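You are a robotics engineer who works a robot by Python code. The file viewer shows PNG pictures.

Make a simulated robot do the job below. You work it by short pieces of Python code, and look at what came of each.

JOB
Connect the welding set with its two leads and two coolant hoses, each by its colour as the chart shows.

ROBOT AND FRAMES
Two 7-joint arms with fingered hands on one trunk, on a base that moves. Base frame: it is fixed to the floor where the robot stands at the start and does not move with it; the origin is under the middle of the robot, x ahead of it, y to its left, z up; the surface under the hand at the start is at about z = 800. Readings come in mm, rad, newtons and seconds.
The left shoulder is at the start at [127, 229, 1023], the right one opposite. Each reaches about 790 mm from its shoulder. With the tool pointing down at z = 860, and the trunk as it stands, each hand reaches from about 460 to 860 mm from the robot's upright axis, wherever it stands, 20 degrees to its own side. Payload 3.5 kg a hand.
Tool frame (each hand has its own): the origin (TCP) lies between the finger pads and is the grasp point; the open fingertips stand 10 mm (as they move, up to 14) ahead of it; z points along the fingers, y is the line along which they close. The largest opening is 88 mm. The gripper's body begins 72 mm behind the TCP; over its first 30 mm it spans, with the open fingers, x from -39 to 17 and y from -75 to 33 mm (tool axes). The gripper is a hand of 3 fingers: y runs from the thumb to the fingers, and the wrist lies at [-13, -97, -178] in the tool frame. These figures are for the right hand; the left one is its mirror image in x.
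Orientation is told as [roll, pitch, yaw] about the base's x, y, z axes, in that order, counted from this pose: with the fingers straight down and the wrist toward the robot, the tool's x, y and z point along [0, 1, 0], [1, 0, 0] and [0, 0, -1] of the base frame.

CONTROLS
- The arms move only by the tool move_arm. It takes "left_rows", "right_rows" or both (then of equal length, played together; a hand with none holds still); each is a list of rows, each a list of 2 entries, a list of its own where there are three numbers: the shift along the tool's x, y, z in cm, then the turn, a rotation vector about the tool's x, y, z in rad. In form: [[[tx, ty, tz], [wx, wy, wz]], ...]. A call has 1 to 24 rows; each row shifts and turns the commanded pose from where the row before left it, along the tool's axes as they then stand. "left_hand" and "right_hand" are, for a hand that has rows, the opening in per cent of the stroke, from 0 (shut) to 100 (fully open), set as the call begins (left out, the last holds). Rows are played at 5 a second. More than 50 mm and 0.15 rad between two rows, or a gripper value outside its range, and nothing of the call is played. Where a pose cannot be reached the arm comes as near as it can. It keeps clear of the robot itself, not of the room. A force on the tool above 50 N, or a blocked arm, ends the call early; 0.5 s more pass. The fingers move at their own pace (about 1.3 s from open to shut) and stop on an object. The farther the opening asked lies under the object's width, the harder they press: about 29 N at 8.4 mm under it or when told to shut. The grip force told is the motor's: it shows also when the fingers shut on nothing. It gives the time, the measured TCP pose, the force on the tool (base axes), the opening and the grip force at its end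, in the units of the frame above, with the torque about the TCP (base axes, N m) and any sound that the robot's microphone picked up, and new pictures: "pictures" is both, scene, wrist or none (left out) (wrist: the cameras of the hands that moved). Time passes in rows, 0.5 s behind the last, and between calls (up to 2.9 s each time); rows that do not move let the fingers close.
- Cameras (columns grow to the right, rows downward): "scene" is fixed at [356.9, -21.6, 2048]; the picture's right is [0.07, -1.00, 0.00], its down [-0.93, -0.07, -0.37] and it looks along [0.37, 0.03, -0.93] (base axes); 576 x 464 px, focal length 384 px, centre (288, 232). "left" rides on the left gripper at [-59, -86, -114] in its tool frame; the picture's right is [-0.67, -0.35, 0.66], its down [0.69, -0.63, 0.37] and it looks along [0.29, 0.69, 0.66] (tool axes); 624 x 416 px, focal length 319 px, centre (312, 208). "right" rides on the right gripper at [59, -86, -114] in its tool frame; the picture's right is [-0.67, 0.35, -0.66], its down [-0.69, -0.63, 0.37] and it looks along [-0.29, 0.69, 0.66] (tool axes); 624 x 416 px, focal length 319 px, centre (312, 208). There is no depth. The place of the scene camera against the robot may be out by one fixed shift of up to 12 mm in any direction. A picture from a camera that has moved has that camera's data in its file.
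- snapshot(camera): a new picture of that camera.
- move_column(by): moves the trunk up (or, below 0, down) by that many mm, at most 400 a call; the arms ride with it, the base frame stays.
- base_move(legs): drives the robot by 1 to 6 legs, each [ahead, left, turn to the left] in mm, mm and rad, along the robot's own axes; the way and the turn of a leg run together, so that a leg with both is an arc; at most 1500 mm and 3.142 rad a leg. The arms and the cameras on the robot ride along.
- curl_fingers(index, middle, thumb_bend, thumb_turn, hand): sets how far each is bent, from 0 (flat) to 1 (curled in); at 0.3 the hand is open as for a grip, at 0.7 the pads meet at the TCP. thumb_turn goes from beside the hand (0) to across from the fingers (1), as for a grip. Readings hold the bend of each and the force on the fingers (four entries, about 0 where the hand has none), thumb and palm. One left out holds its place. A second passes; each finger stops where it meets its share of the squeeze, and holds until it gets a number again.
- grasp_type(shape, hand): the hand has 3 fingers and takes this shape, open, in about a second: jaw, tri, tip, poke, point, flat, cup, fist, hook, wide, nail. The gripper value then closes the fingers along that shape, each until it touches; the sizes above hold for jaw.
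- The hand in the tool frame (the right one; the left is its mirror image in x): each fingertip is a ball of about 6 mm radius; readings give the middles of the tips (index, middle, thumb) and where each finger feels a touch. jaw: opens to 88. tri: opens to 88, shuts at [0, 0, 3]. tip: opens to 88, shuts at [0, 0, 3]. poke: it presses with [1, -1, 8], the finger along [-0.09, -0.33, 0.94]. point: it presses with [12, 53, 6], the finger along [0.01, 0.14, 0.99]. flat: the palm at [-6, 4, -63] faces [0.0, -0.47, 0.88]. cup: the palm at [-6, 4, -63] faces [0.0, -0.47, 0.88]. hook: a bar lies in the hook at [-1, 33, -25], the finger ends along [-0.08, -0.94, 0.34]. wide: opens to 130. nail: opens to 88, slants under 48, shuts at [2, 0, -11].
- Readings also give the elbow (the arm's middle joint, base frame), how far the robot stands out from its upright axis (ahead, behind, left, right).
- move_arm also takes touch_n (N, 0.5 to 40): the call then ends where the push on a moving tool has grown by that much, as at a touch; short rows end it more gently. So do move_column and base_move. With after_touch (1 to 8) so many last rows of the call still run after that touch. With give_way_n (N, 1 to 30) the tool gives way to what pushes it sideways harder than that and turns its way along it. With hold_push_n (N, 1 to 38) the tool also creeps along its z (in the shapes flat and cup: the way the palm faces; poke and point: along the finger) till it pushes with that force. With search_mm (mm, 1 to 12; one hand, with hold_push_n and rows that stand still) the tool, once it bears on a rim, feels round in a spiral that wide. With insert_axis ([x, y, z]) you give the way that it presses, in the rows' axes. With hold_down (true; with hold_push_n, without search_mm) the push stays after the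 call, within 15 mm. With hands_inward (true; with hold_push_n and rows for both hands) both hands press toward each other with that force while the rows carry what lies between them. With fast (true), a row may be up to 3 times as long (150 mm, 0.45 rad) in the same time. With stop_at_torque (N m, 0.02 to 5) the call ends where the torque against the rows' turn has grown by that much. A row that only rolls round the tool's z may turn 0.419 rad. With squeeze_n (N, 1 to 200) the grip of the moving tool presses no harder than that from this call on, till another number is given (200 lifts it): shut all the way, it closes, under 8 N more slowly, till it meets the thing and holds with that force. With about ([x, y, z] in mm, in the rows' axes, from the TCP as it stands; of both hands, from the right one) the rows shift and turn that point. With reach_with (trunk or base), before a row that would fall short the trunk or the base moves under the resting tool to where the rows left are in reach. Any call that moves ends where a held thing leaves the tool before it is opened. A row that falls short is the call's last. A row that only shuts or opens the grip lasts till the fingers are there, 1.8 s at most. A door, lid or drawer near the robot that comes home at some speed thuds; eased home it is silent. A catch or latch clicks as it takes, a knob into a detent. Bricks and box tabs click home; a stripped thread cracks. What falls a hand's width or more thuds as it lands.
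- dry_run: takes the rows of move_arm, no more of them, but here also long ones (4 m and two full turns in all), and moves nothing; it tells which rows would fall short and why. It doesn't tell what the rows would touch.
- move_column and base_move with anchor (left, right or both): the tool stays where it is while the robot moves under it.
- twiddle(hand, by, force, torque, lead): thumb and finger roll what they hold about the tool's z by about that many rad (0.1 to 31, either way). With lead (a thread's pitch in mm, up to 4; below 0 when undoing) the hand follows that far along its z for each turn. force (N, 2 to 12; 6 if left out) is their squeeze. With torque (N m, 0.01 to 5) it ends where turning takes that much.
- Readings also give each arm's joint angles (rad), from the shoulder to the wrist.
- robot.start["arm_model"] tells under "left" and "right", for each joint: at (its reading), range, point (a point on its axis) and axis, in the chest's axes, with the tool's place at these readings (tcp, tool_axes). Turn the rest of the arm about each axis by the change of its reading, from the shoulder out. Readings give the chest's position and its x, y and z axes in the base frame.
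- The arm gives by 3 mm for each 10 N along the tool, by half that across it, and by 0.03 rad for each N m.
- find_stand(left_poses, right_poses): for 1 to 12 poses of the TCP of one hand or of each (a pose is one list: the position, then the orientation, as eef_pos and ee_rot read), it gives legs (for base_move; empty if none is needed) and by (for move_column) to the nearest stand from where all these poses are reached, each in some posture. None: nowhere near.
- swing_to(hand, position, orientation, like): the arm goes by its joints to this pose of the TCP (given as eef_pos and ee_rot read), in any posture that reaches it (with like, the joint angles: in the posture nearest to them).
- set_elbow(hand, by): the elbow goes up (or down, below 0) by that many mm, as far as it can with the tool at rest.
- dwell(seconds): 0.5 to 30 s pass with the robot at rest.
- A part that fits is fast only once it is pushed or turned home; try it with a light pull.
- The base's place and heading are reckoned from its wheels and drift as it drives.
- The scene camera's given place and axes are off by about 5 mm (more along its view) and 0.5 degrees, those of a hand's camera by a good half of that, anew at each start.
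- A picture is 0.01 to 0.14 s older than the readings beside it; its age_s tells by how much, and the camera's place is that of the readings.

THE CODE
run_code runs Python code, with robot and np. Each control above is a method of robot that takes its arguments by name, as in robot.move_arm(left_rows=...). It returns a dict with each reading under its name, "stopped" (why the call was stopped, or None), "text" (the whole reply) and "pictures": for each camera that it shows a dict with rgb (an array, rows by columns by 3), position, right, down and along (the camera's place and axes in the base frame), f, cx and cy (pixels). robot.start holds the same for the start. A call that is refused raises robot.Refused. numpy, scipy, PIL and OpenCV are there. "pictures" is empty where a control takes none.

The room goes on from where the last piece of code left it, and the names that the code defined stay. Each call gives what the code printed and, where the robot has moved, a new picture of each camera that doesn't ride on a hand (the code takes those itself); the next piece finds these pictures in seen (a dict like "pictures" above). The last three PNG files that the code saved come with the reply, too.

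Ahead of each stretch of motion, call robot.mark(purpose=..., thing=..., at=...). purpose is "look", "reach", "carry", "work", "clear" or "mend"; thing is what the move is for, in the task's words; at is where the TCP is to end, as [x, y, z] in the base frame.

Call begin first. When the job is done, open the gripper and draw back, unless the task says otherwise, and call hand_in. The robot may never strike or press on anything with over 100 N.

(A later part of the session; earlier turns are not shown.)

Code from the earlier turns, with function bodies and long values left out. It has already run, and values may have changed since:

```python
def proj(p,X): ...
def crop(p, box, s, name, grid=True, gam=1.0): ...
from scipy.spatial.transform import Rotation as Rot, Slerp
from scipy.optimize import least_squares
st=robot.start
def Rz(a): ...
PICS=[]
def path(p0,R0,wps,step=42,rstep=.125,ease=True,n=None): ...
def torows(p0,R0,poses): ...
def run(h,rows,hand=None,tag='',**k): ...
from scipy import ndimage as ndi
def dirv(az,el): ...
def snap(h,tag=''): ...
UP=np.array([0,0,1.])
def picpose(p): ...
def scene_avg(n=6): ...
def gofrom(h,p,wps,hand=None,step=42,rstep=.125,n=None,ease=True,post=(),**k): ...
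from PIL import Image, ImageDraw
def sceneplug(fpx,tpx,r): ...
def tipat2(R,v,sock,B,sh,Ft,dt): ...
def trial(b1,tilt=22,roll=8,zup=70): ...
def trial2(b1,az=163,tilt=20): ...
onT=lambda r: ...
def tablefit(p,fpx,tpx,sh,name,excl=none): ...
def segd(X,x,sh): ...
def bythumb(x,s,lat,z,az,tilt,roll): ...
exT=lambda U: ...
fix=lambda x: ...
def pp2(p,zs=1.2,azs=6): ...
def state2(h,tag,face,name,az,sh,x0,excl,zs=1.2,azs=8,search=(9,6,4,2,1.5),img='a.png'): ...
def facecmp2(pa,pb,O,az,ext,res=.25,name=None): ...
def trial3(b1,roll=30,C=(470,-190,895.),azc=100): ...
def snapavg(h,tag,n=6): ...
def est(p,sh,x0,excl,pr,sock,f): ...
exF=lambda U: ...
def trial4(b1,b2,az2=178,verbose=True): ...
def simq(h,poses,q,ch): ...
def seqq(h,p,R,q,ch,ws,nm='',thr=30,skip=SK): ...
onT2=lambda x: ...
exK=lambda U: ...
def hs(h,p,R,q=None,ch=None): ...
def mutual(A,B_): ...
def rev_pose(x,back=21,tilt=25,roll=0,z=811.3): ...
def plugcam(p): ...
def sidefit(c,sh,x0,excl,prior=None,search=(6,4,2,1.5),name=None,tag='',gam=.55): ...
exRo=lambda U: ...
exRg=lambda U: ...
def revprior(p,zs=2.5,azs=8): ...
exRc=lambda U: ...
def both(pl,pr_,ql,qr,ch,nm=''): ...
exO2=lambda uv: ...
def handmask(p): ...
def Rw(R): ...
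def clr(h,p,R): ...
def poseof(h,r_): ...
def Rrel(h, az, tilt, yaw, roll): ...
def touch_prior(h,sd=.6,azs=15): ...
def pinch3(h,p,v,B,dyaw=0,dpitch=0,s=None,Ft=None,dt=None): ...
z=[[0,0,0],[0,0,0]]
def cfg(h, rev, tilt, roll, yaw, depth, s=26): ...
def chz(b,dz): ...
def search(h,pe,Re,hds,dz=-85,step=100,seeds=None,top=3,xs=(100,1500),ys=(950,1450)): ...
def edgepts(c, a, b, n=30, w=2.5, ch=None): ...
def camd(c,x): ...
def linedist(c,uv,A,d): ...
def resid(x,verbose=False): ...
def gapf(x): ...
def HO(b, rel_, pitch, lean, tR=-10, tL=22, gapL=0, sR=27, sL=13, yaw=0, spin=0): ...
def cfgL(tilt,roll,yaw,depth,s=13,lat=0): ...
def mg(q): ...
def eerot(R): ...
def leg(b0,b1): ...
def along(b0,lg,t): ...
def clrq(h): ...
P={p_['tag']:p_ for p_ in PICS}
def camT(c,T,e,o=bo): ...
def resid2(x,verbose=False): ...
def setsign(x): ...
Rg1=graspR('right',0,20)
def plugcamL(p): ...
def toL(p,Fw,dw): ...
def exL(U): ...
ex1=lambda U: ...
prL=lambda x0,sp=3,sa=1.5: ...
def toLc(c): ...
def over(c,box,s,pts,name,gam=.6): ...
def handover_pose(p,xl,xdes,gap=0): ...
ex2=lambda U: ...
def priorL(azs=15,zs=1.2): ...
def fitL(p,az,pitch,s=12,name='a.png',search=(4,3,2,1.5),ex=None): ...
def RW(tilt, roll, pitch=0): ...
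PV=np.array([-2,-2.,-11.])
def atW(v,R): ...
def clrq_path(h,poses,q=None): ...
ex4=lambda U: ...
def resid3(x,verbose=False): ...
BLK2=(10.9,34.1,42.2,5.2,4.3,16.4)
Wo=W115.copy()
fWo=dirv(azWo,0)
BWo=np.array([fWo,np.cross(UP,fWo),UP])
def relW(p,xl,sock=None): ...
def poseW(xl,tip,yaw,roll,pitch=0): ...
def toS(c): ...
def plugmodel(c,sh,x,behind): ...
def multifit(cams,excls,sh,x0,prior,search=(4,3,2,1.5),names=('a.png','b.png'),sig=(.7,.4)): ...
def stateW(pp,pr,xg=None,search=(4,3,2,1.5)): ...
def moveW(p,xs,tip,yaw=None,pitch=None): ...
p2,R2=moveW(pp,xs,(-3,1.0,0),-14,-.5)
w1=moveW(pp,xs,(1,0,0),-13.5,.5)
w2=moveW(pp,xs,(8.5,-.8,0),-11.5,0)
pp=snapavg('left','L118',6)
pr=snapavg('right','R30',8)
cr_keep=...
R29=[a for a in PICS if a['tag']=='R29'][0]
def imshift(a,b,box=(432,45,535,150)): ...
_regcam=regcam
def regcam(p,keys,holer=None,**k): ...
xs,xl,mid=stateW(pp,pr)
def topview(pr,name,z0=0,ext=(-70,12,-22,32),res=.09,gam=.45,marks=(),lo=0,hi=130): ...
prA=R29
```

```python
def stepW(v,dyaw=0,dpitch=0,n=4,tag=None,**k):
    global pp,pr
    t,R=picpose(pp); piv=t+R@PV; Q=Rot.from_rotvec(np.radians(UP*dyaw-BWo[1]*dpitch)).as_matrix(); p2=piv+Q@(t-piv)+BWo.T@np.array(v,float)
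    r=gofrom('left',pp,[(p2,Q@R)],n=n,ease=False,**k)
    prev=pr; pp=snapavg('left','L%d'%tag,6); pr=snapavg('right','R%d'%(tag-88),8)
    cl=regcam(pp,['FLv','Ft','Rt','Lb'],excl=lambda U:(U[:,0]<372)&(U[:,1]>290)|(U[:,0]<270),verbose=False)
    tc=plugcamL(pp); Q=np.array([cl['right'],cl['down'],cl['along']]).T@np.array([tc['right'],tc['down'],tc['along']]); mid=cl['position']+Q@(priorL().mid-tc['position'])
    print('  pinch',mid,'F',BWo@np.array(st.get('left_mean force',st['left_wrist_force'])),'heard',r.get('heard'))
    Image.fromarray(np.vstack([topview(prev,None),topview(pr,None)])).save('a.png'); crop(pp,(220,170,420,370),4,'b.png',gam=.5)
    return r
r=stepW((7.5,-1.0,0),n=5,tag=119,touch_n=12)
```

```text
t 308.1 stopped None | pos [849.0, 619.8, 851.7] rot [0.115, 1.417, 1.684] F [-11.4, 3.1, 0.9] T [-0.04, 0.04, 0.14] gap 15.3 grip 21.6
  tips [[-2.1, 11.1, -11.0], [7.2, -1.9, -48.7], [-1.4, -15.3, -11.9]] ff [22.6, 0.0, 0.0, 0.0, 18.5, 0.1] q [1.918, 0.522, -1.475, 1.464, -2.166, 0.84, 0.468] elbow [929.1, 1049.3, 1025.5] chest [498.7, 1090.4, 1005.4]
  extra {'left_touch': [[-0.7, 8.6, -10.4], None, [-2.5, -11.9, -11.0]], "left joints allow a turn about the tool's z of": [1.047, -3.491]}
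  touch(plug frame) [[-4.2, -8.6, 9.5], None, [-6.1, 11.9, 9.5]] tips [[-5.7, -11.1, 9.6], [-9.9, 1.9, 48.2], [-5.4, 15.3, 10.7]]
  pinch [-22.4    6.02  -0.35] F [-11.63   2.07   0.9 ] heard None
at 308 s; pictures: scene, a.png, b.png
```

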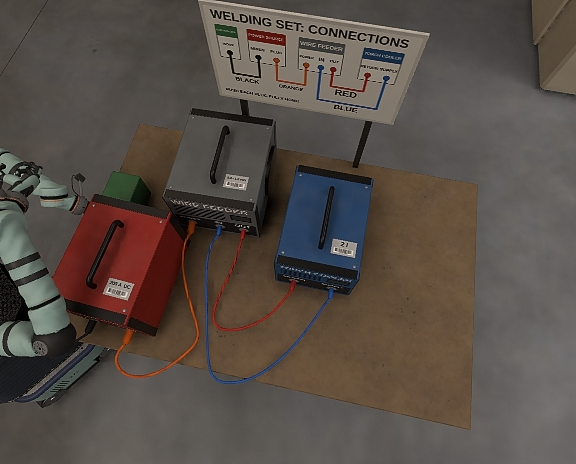

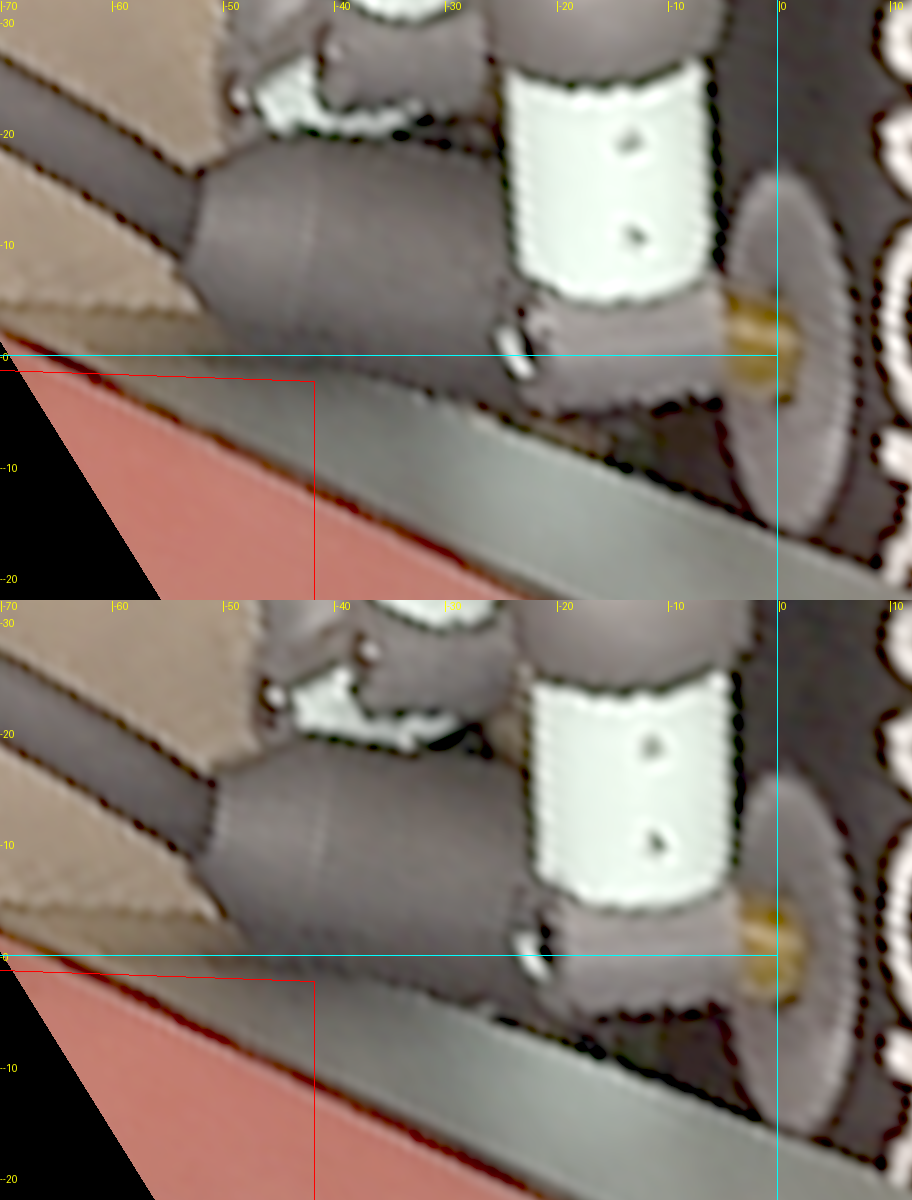

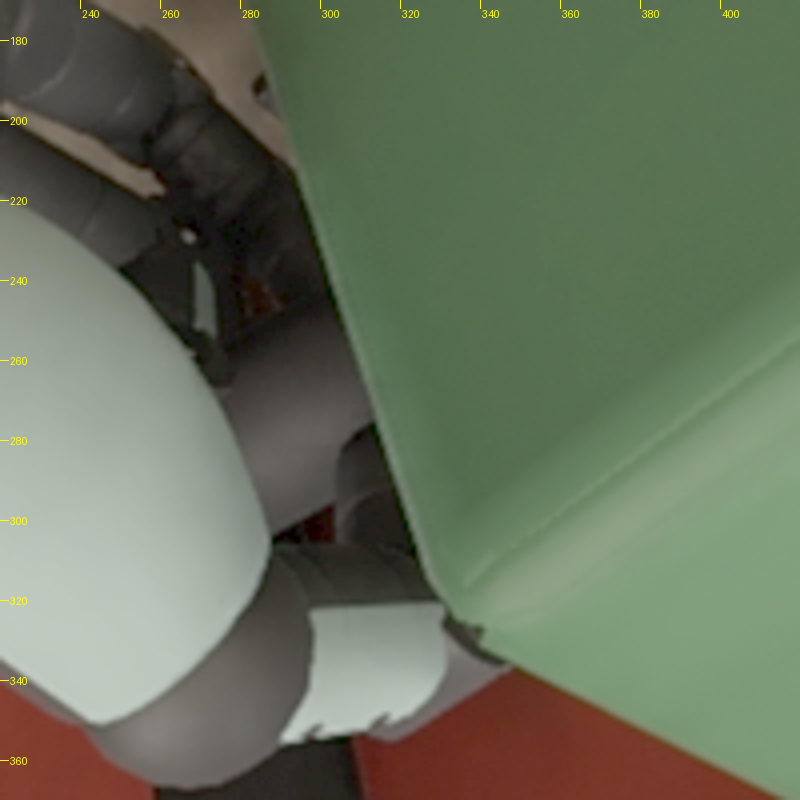

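```python
def twistW(seq,yaw=-12.5,tag=None,step=4.,**k):
    # seq: list of (roll about the plug's axis in deg, shift (in,left,up)), both counted from now
    global pp,pr
    t,R=picpose(pp); piv=t+R@PV; ax=BWo.T@dirv(yaw,0); poses=[]; a0=0; v0=np.zeros(3)
    for a1,v1 in seq:
        n=max(1,int(np.ceil(abs(a1-a0)/step)))
        for i in range(1,n+1):
            a=a0+(a1-a0)*i/n; v=v0+(np.array(v1,float)-v0)*i/n; Q=Rot.from_rotvec(ax*np.radians(a)).as_matrix(); poses.append((piv+Q@(t-piv)+BWo.T@v,Q@R))
        a0=a1; v0=np.array(v1,float)
    clrq_path('left',poses[::2]); r=run('left',torows(t,R,poses),**k); after(tag,r); return r
def after(tag,r):
    global pp,pr,mid
    prev=pr; pp=snapavg('left','L%d'%tag,6); pr=snapavg('right','R%d'%(tag-88),8)
    cl=regcam(pp,['FLv','Ft','Rt','Lb'],excl=lambda U:(U[:,0]<372)&(U[:,1]>290)|(U[:,0]<270),verbose=False)
    tc=plugcamL(pp); Q=np.array([cl['right'],cl['down'],cl['along']]).T@np.array([tc['right'],tc['down'],tc['along']])
    try: mid=cl['position']+Q@(priorL().mid-tc['position'])
    except Exception: mid=None
    print('  pinch',mid,'F',BWo@np.array(st.get('left_mean force',st['left_wrist_force'])),'heard',r.get('heard'),'red shift px',imshift2(R29,pr)-imshift(R29,pr))
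    Image.fromarray(np.vstack([topview(prev,None),topview(pr,None)])).save('a.png'); crop(pp,(220,170,420,370),4,'b.png',gam=.5)
def imshift2(a,b,box=(560,40,622,104)):
    A=ndi.gaussian_filter(a['rgb'].astype(float)[...,0],1.2); B_=ndi.gaussian_filter(b['rgb'].astype(float)[...,0],1.2); yy,xx=[a_.ravel() for a_ in np.mgrid[box[1]:box[3],box[0]:box[2]-3]]
    return least_squares(lambda s:ndi.map_coordinates(B_,[yy+s[1],xx+s[0]],order=1)*s[2]+s[3]-A[yy,xx],[0,0,1,0.]).x[:2]
print(imshift2(R29,pr)-imshift(R29,pr))
robot.mark(purpose='work',thing='twist and press black lead plug into WORK',at=[float(a) for a in picpose(pp)[0]+fWo*5])
r=twistW([(15,(2,-.4,0)),(0,(4,-.8,0))],tag=120,squeeze_n=26)
```

```text
[-1.46 -0.32]
err 0.0 q [ 1.96  0.5  -1.51  1.4  -2.06  0.88  0.37] elbow [ 923. 1043. 1035.] {'fing': (12, 'green'), 'thumb': (7, 'green'), 'palm': (20, 'green'), 'flange': (37, 'green'), 'cam': (51, 'green')} mutual [134, 113, 113, 134]
t 310.1 stopped None | pos [851.8, 618.6, 850.1] rot [0.103, 1.412, 1.679] F [-14.7, 5.2, -0.4] T [-0.02, -0.02, 0.15] gap 14.9 grip 25.3
  tips [[-2.3, 12.8, -10.5], [7.2, -1.9, -48.7], [1.0, -15.9, -12.5]] ff [24.5, 1.1, 0.1, 0.1, 21.1, 0.0] q [1.92, 0.518, -1.477, 1.449, -2.152, 0.841, 0.457] elbow [929.4, 1052.5, 1022.4] chest [498.4, 1090.6, 1005.4]
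  extra {'left_touch': [[-1.4, 10.0, -8.5], [11.4, 6.1, -25.0], [-0.3, -11.5, -11.2]], "left joints allow a turn about the tool's z of": [1.047, -3.491]}
  pinch [-19.76   4.96  -2.1 ] F [-15.1    3.87  -0.4 ] heard None red shift px [-1.2  -0.23]
at 310 s; pictures: scene, a.png, b.png
```

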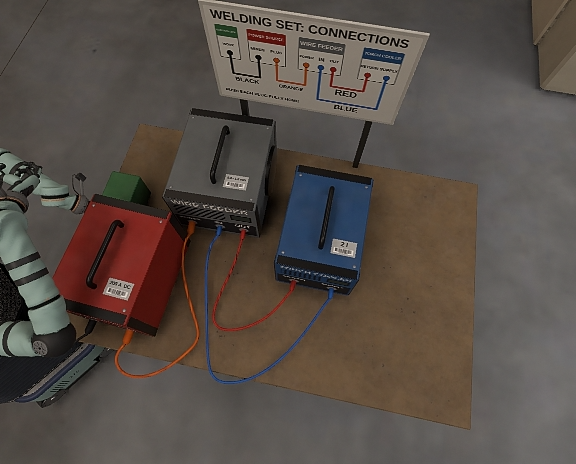

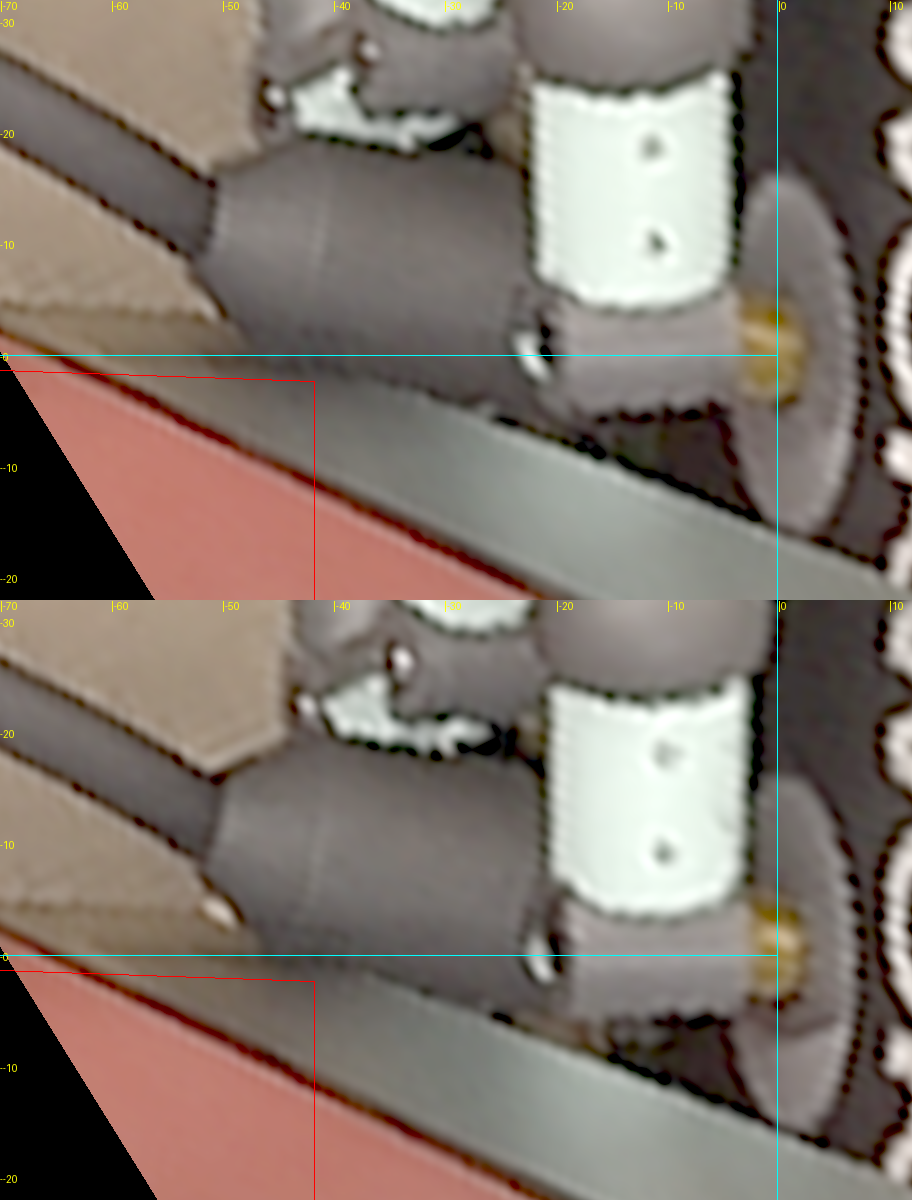

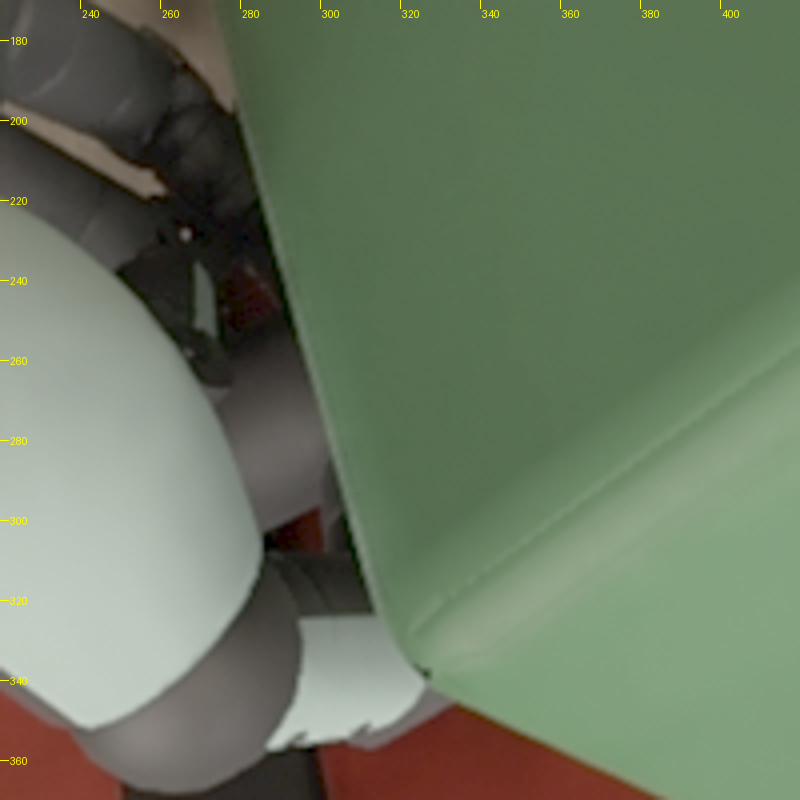

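```python
s0=robot.start['pictures']['scene']['rgb'].astype(float); s1=scene_avg()['rgb'].astype(float)
def reg2(box,A0=s0,B0=s1):
    A=ndi.gaussian_filter(A0,(.8,.8,0)); B_=ndi.gaussian_filter(B0,(.8,.8,0)); yy,xx=[a_.ravel() for a_ in np.mgrid[box[1]:box[3],box[0]:box[2]]]
    f=lambda s:np.concatenate([ndi.map_coordinates(B_[...,k],[yy+s[1],xx+s[0]],order=3)*s[2]+s[3+k]-A[yy,xx,k] for k in range(3)])
    s=least_squares(f,[0,0,1,0,0,0.],loss='soft_l1',f_scale=3); return np.round(s.x[:2],3)*1000
for nm,b in [('chart',(215,10,415,100)),('green',(105,165,155,192)),('red back',(100,198,165,235)),('red label',(98,272,140,325)),('feeder top',(175,120,270,205)),('feeder label',(218,170,256,196)),('cooler top',(285,165,372,270)),('table corner',(440,170,490,220))]:
    print(nm,reg2(b),'(milli-px)')
```

```text
chart [-9. 28.] (milli-px)
green [ 37. 206.] (milli-px)
red back [-18.   7.] (milli-px)
red label [37. 38.] (milli-px)
feeder top [-10.  18.] (milli-px)
feeder label [-26.  17.] (milli-px)
cooler top [-7. 35.] (milli-px)
table corner [-11. -27.] (milli-px)
at 310 s; pictures: none, as the robot has not moved
```

```python
robot.mark(purpose='work',thing='straighten and press black lead plug into WORK',at=[float(a) for a in picpose(pp)[0]])
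t,R=picpose(pp); piv=t+R@PV; Q=Rz(5); p2=piv+Q@(t-piv)+BWo.T@np.array([0,-2.2,1.2])
r=gofrom('left',pp,[(p2,Q@R)],n=3,ease=False,post=[z,z]); after(121,r)
```

```text
t 311.1 stopped None | pos [854.3, 617.8, 850.4] rot [0.115, 1.415, 1.772] F [-13.0, 10.9, -1.5] T [-0.07, -0.03, -0.18] gap 14.4 grip 26.0
  tips [[-3.0, 13.6, -10.2], [7.1, -0.9, -49.7], [2.5, -14.8, -11.4]] ff [23.2, 14.0, 0.0, 0.1, 21.2, 0.0] q [1.932, 0.501, -1.485, 1.459, -2.25, 0.89, 0.59] elbow [925.5, 1045.8, 1024.7] chest [498.5, 1090.3, 1005.3]
  extra {'left_mean force': [-12.83, 11.16, -2.08], 'left_touch': [[-0.7, 9.4, -9.4], [10.6, 5.9, -25.3], [0.4, -11.0, -11.0]], 'right_mean force': [-0.08, -0.23, -0.35], "left joints allow a turn about the tool's z of": [1.047, -3.316]}
  touch(plug frame) [[-3.9, -9.4, 8.6], [1.3, -5.9, 27.4], [-3.4, 11.0, 10.5]] tips [[-6.3, -13.6, 8.6], [-10.3, 0.9, 49.1], [-1.5, 14.8, 11.6]]
  pinch [-19.32   5.09  -2.37] F [-13.77   9.98  -2.08] heard None red shift px [-0.56 -0.31]
at 311 s; pictures: scene, a.png, b.png
```

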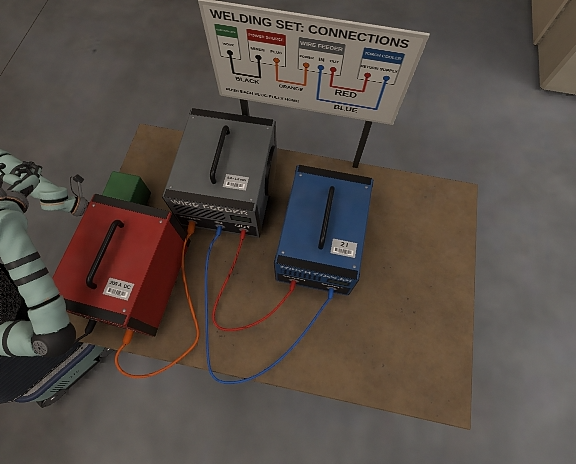

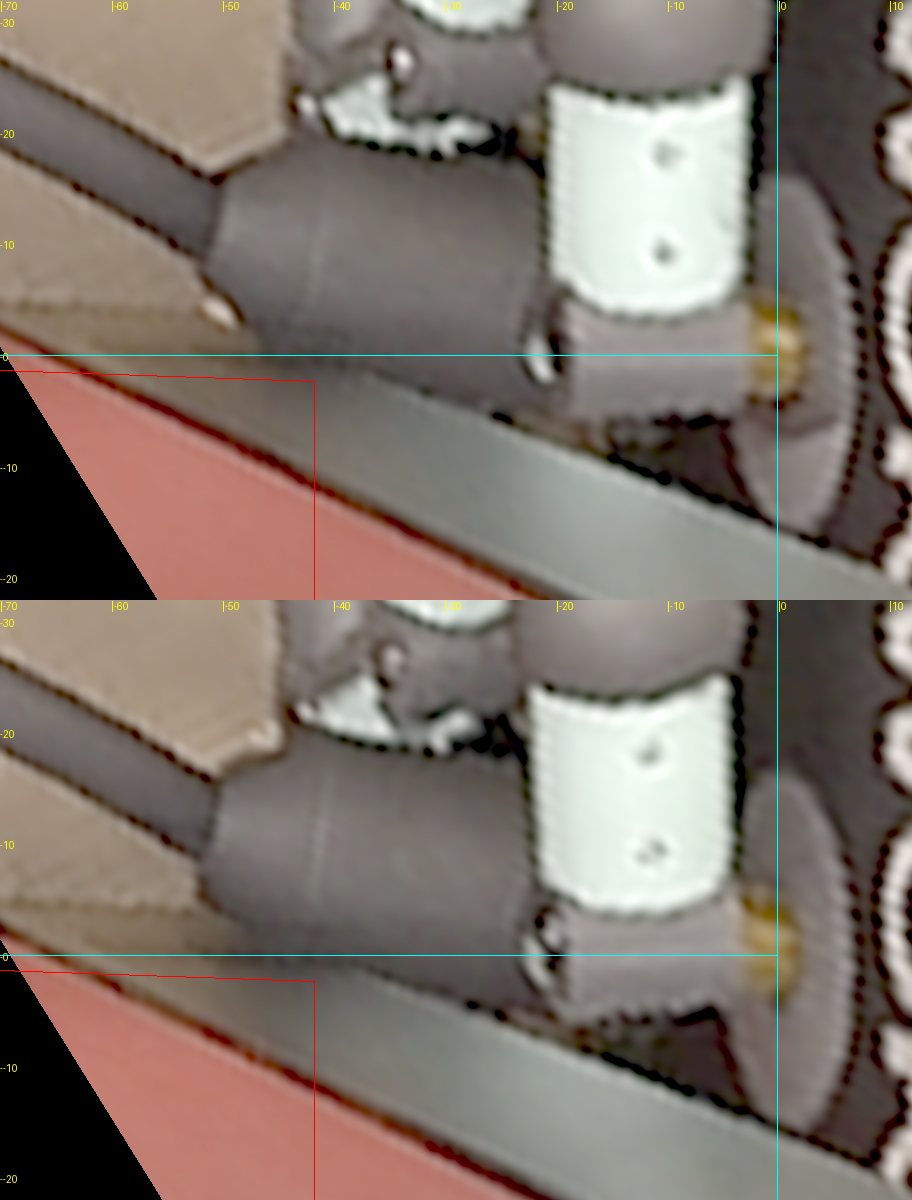

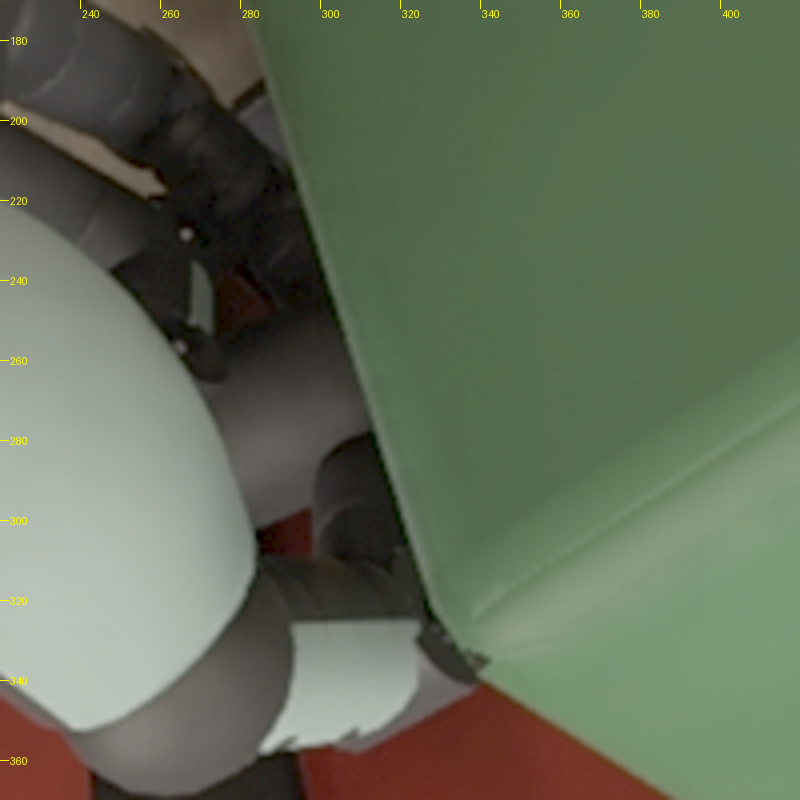

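```python
robot.mark(purpose='mend',thing='new grip farther back on the black lead plug',at=[float(a) for a in picpose(pp)[0]-fWo*28])
t,R=picpose(pp); piv=t+R@PV; Q=Rot.from_rotvec(np.radians(UP*-5+BWo[1]*2)).as_matrix(); p2=piv+Q@(t-piv)+BWo.T@np.array([-6.0,3.0,2.6])
r=gofrom('left',pp,[(p2,Q@R)],n=3,ease=False,post=[z,z]); after(122,r)
```

```text
t 312.2 stopped None | pos [852.8, 618.6, 852.5] rot [0.328, 1.401, 1.904] F [-3.4, 3.0, -2.3] T [-0.1, -0.02, 0.0] gap 14.4 grip 26.1
  tips [[-3.0, 13.6, -10.2], [7.2, -1.8, -49.4], [-0.5, -14.5, -11.9]] ff [27.4, 1.8, 0.0, 0.1, 19.4, 0.0] q [1.915, 0.524, -1.457, 1.45, -2.119, 0.843, 0.445] elbow [932.8, 1053.1, 1025.8] chest [499.5, 1088.7, 1005.3]
  extra {'left_mean force': [-4.66, 2.76, -1.47], 'left_touch': [[-0.7, 9.9, -9.3], [10.7, 5.8, -25.3], [-1.1, -10.9, -10.7]], 'right_mean force': [-0.31, 0.08, -0.09], "left joints allow a turn about the tool's z of": [1.047, -3.491]}
  touch(plug frame) [[-3.8, -9.9, 8.5], [1.4, -5.8, 27.4], [-4.7, 10.9, 9.7]] tips [[-6.3, -13.6, 8.6], [-10.1, 1.8, 48.9], [-4.5, 14.5, 11.0]]
  pinch [-19.67   5.07  -0.74] F [-4.89  2.33 -1.47] heard None red shift px [-0.36  0.33]
at 312 s; pictures: scene, a.png, b.png
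```

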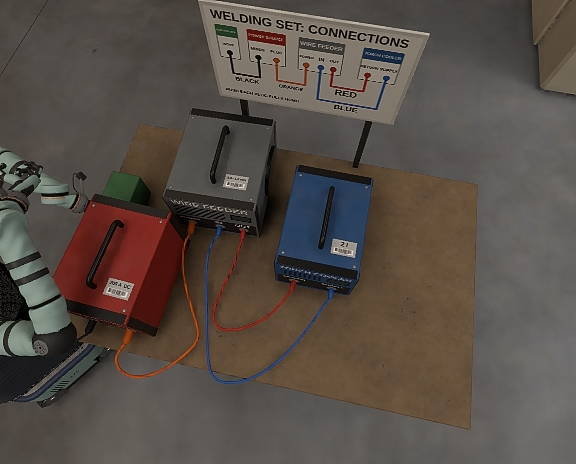

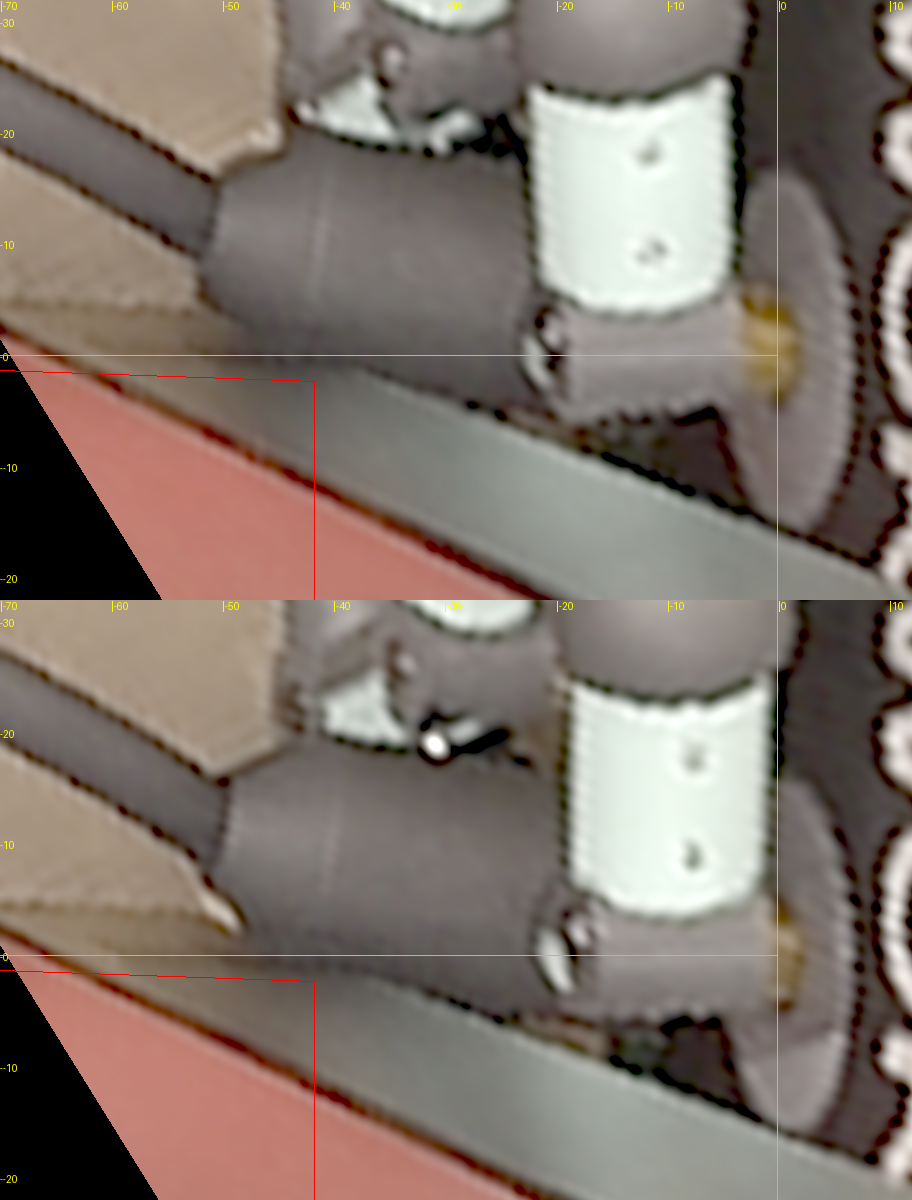

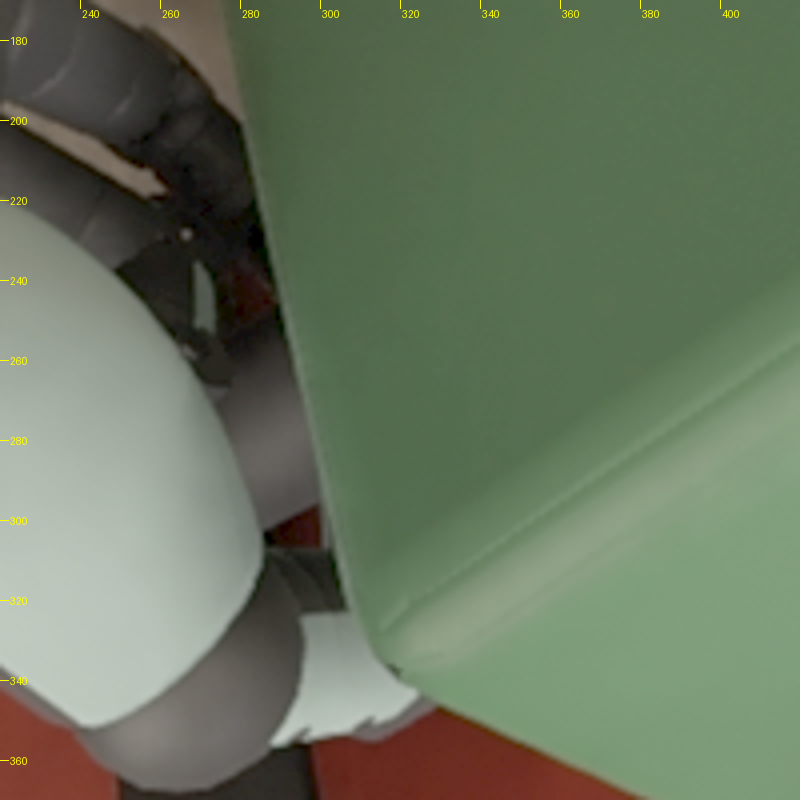

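```python
t,R=picpose(pp); piv=t+R@PV; ax=BWo.T@dirv(-12.5,0); Q=Rot.from_rotvec(ax*np.radians(-5)).as_matrix()
w0=(t+BWo.T@np.array([-2,.9,0]),R); w1=(piv+Q@(t-piv)+BWo.T@np.array([-29,6.8,-.6]),Q@R)
clrq_path('left',[w1])
rows=torows(t,R,[w0])+[z,z]+torows(*w0,path(*w0,[w1],n=5))+[z]
r=run('left',rows,hand=0,squeeze_n=2); after(123,r)
```

```text
err 0.0 q [ 1.87  0.53 -1.45  1.57 -2.32  0.8   0.67] elbow [ 936. 1056. 1011.] {'fing': (9, 'red'), 'thumb': (7, 'red'), 'palm': (29, 'table'), 'cam': (58, 'green')} mutual [161]
t 314.7 stopped stopped in row 9 (left hand): the held thing left the tool; the commanded pose is now the measured one | pos [823.8, 628.4, 854.2] rot [0.795, 1.466, 2.361] F [-0.7, -0.1, 0.3] T [-0.01, 0.02, 0.02] gap 16.2 grip 1.8
  tips [[-2.2, 10.8, -9.7], [7.0, -2.8, -43.5], [-1.2, -17.3, -12.8]] ff [1.4, 0.1, 0.1, 0.1, 0.5, 0.0] q [1.885, 0.541, -1.454, 1.585, -2.325, 0.805, 0.679] elbow [937.0, 1057.9, 1016.1] chest [499.5, 1089.1, 1005.1]
  extra {'left_touch': [[-5.1, 7.6, -9.3], None, [-4.2, -11.6, -10.9]], "left joints allow a turn about the tool's z of": [0.873, -3.316], 'stopped in row 9 (left hand)': 'the held thing left the tool; the commanded pose is now the measured one'}
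  pinch [-46.29  11.77   2.28] F [-0.69 -0.16  0.3 ] heard None red shift px [-0.23  0.33]
at 315 s; pictures: scene, a.png, b.png
```

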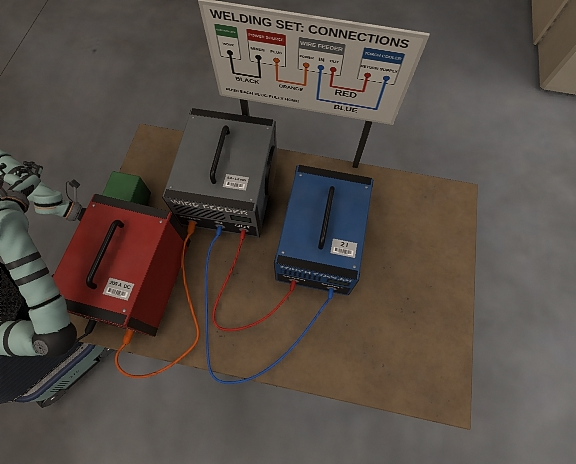

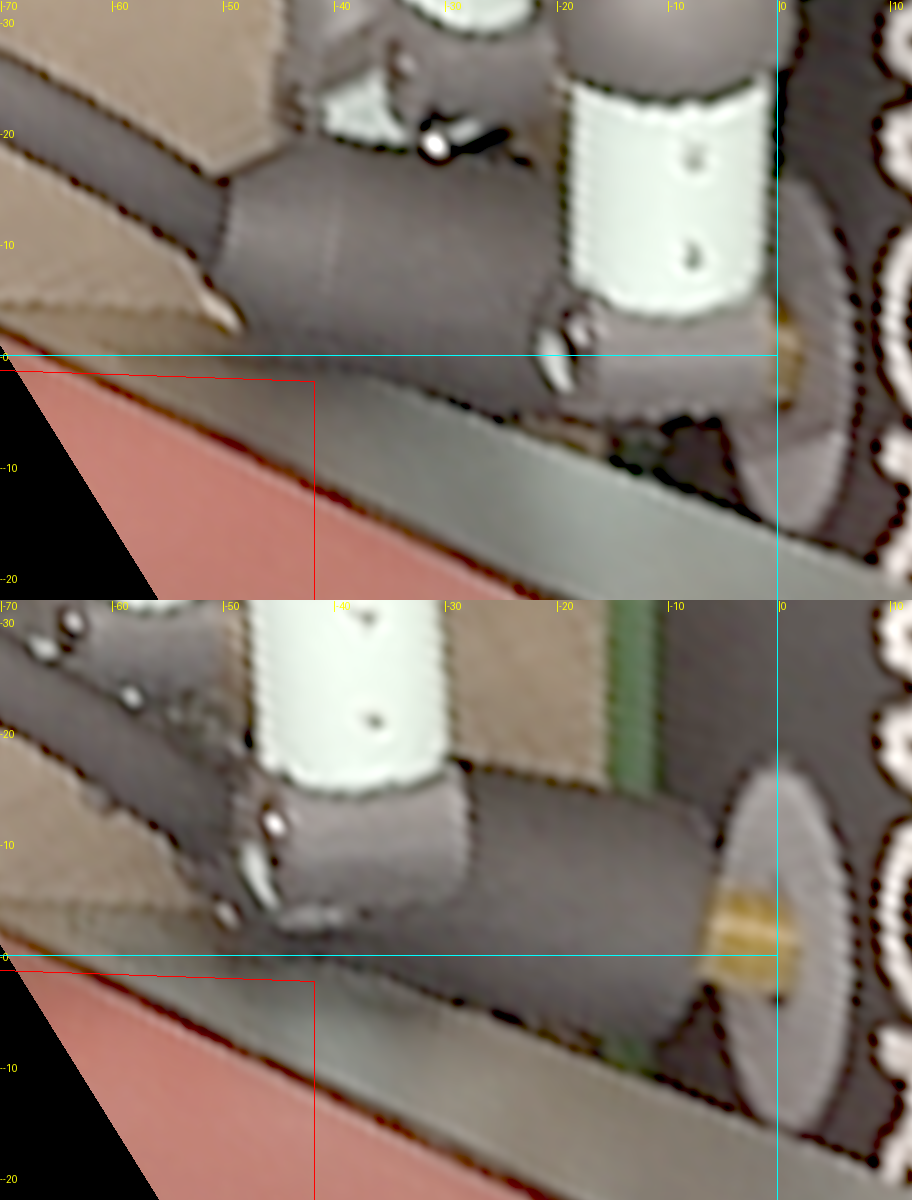

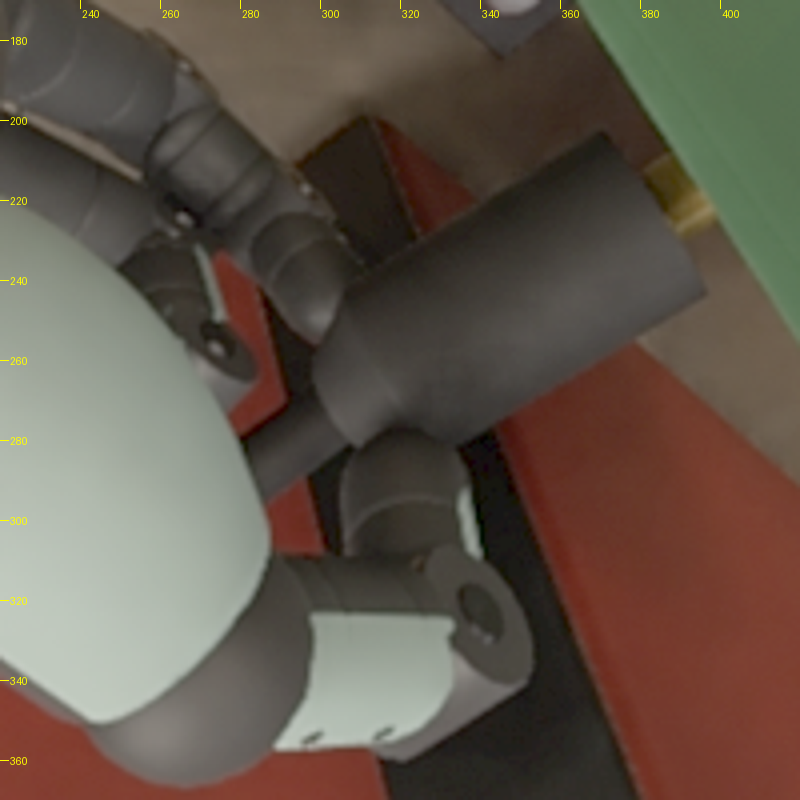

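```python
def stateW2(pp,pr,xg,search=(4,3,2,1.5)):
    cl=regcam(pp,['FLv','Ft','Rt','Lb'],excl=lambda U:(U[:,0]<372)&(U[:,1]>290)|(U[:,0]<270),verbose=False); s=imshift(R29,pr); cr=dict(cr_keep,rgb=pr['rgb'],cx=cr_keep['cx']+s[0],cy=cr_keep['cy']+s[1])
    tc=plugcamL(pp); Q=np.array([cl['right'],cl['down'],cl['along']]).T@np.array([tc['right'],tc['down'],tc['along']]); P2S=lambda X:cl['position']+Q@(X-tc['position'])
    tips=np.array([P2S(a) for a in pp['tips']@Rg1.T])
    def prior(x):
        d=dirv(x[3],x[4]); m=x[:3]-d*x[0]/d[0]; return np.array([(m[1]-.6)/.35,m[2]/.4])
    ut=proj(cr,P2S(np.array([-5,-40.,17]))); ut2=proj(cr,P2S(np.array([-18,-42.,46])))
    def exr(U,X,S):
        v=ut2-ut; t_=np.clip((U-ut)@v/(v@v),0,2); return (np.linalg.norm(U-ut-t_[:,None]*v,axis=1)<12)|(X[:,0]>-.8)|((S>0)&(X[:,1]<2))|(S>30)|(S==0)
    exl=lambda U,X,S:(np.hypot(U[:,0]-318,U[:,1]-293)<20)|(U[:,0]<290)|((U[:,1]<258)&(U[:,0]<314))|(X[:,0]>.46-(cl['position'][0]-.46)*(49-X[:,1])/max(cl['position'][1]-49,1)-1)
    x=multifit([cl,cr],[exl,exr],BLK2,xg,prior,search=search,names=('b.png','c.png')); d=dirv(*x[3:]); l=np.cross(UP,d); l/=np.linalg.norm(l); u=np.cross(d,l)
    print('  tips (s,left,up)',[np.array([(x[:3]-a)@d,(a-x[:3])@l,(a-x[:3])@u]).round(1) for a in tips[[0,2]]],'hand z',Q@Rg1@[0,0,1.],'hand y',Q@Rg1@[0,1.,0])
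    return x
xs=stateW2(pp,pr,[-9.8,3,.5,-12.5,-2])
```

```text
tip [ 5.35 -0.34 -0.01] yaw,pitch [-12.06  -3.89] sd [0.15 0.12 0.17 0.72 0.67] cost 10.5 [38, 14] corner: behind tip 45.6 from axis 11.8
  tips (s,left,up) [array([ 37.6,   0.5, -14.6]), array([38.8,  1.8, 13.7])] hand z [ 0.08 -0.99 -0.07] hand y [-0.08  0.07 -0.99]
at 315 s; pictures: b.png, c.png
```

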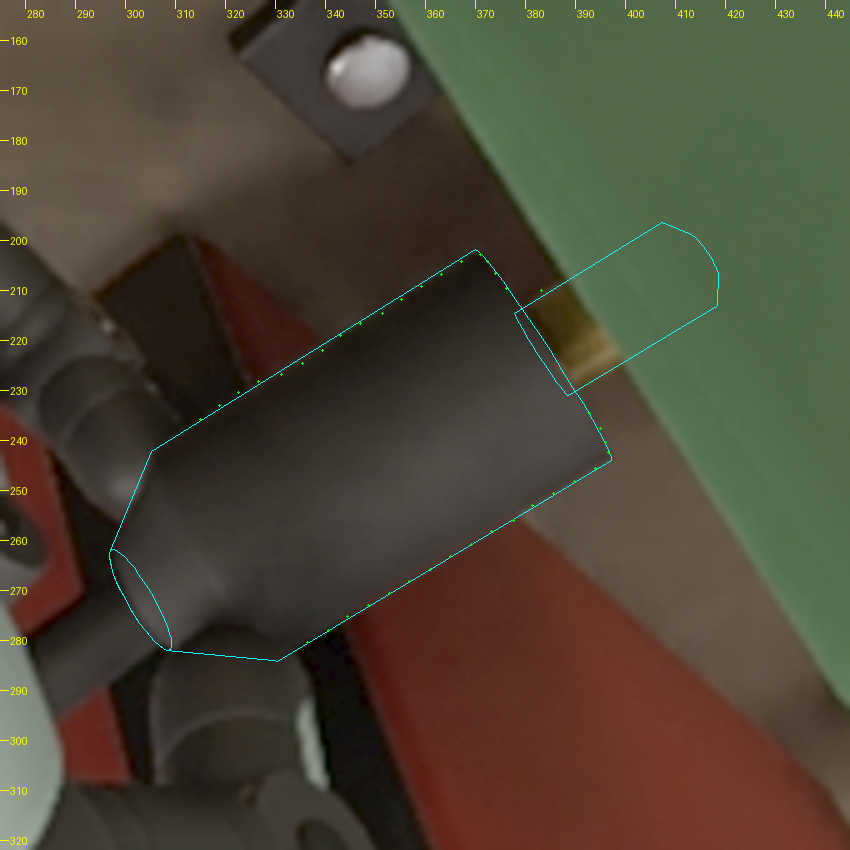

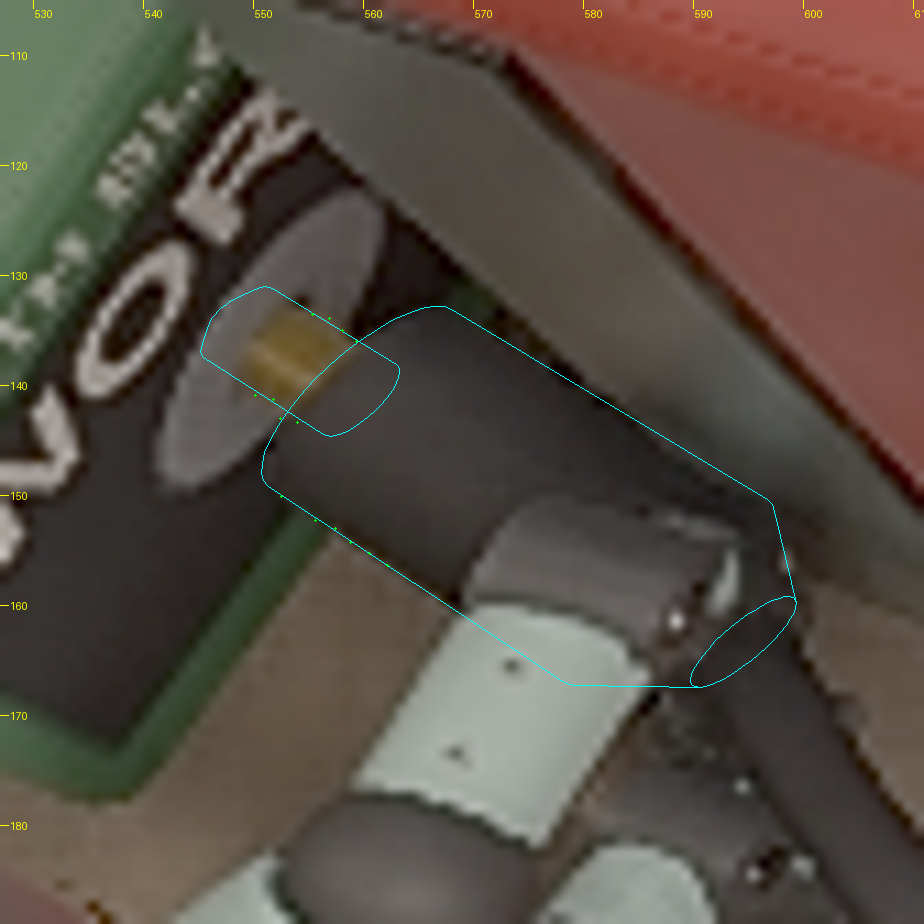

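```python
robot.mark(purpose='work',thing='twist and press black lead plug into WORK',at=[float(a) for a in picpose(pp)[0]+fWo*11-BWo[1]*5])
t,R=picpose(pp)
r=run('left',torows(t,R,[(t+BWo.T@np.array([1.5,-1.2,-1.5]),R)])+[z,z],hand=0,squeeze_n=26)
pp=snap('left','L123b')
if st['left_finger_gap']>6:
    r=twistW([(0.1,(4,-.9,-.8)),(0.2,(7,-1.6,-1.3)),(9,(9,-2.1,-1.3)),(-8,(11,-2.7,-1.3)),(9,(12,-3.0,-1.3)),(0,(12,-3.0,-1.3))],yaw=-12,tag=124,step=4.5)
    xs=stateW2(pp,pr,xs+[2,-.4,-.7,0,3])
```

```text
t 315.8 stopped None | pos [824.0, 628.1, 854.1] rot [0.797, 1.467, 2.367] F [-3.1, 3.1, 0.9] T [-0.01, -0.04, 0.04] gap 12.7 grip 25.8
  tips [[-2.2, 10.8, -9.7], [7.4, -2.6, -47.9], [-1.2, -14.7, -11.5]] ff [21.7, 0.0, 0.0, 0.0, 22.1, 0.1] q [1.883, 0.539, -1.454, 1.58, -2.325, 0.801, 0.675] elbow [936.0, 1058.0, 1012.4] chest [498.5, 1090.0, 1004.6]
  extra {'left_mean force': [-3.64, 3.15, 0.96], 'left_touch': [[-4.1, 8.5, -6.8], None, [-5.0, -12.1, -6.1]], 'right_mean force': [-0.02, 0.16, -0.09], "left joints allow a turn about the tool's z of": [0.873, -3.316]}
err 0.0 q [ 1.95  0.52 -1.52  1.49 -2.14  0.79  0.55] elbow [ 928. 1049. 1032.] {'fing': (6, 'red'), 'thumb': (4, 'red'), 'palm': (25, 'table'), 'flange': (52, 'green'), 'cam': (53, 'green')} mutual [159, 146, 145, 172, 172, 145, 146]
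t 319.1 stopped None | pos [827.2, 624.8, 853.4] rot [0.838, 1.462, 2.4] F [-22.8, 6.9, 0.2] T [-0.05, 0.06, 0.24] gap 11.9 grip 26.2
  tips [[-1.8, 12.2, -9.9], [7.2, -2.1, -49.4], [1.4, -13.1, -12.2]] ff [30.4, 0.1, 0.0, 0.0, 23.2, 0.1] q [1.888, 0.543, -1.473, 1.553, -2.272, 0.754, 0.653] elbow [938.9, 1054.9, 1015.8] chest [497.1, 1090.0, 1004.7]
  extra {'left_touch': [[-2.9, 10.1, -9.3], None, [-2.8, -10.9, -8.7]], "left joints allow a turn about the tool's z of": [0.873, -3.316]}
  pinch [-43.65   8.67  -2.5 ] F [-23.32   4.85   0.2 ] heard None red shift px [-2.16 -0.42]
code241:52: RuntimeWarning: invalid value encountered in sqrt
  print('  tip',tip,'yaw,pitch',x[3:],'sd',np.sqrt(np.diag(np.linalg.inv(s.jac.T@s.jac))),'cost',round(s.cost,1),[int(o[4].sum()) for o in ob],'corner: behind tip',round(-cv@dh,1),'from axis',round(-(dh[0]*cv[1]-dh[1]*cv[0]),1))
  tip [ 41.13 -10.21  -0.14] yaw,pitch [-14.72  -0.19] sd [ 9187617.29         nan 21595068.34         nan 47453132.81] cost 0.0 [1, 0] corner: behind tip 82.1 from axis 13.4
  tips (s,left,up) [array([ 71.3,  -2.8, -15. ]), array([72.6, -2.8, 10.5])] hand z [ 0.07 -0.99 -0.07] hand y [-0.08  0.07 -0.99]
at 319 s; pictures: scene, a.png, b.png, c.png
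```

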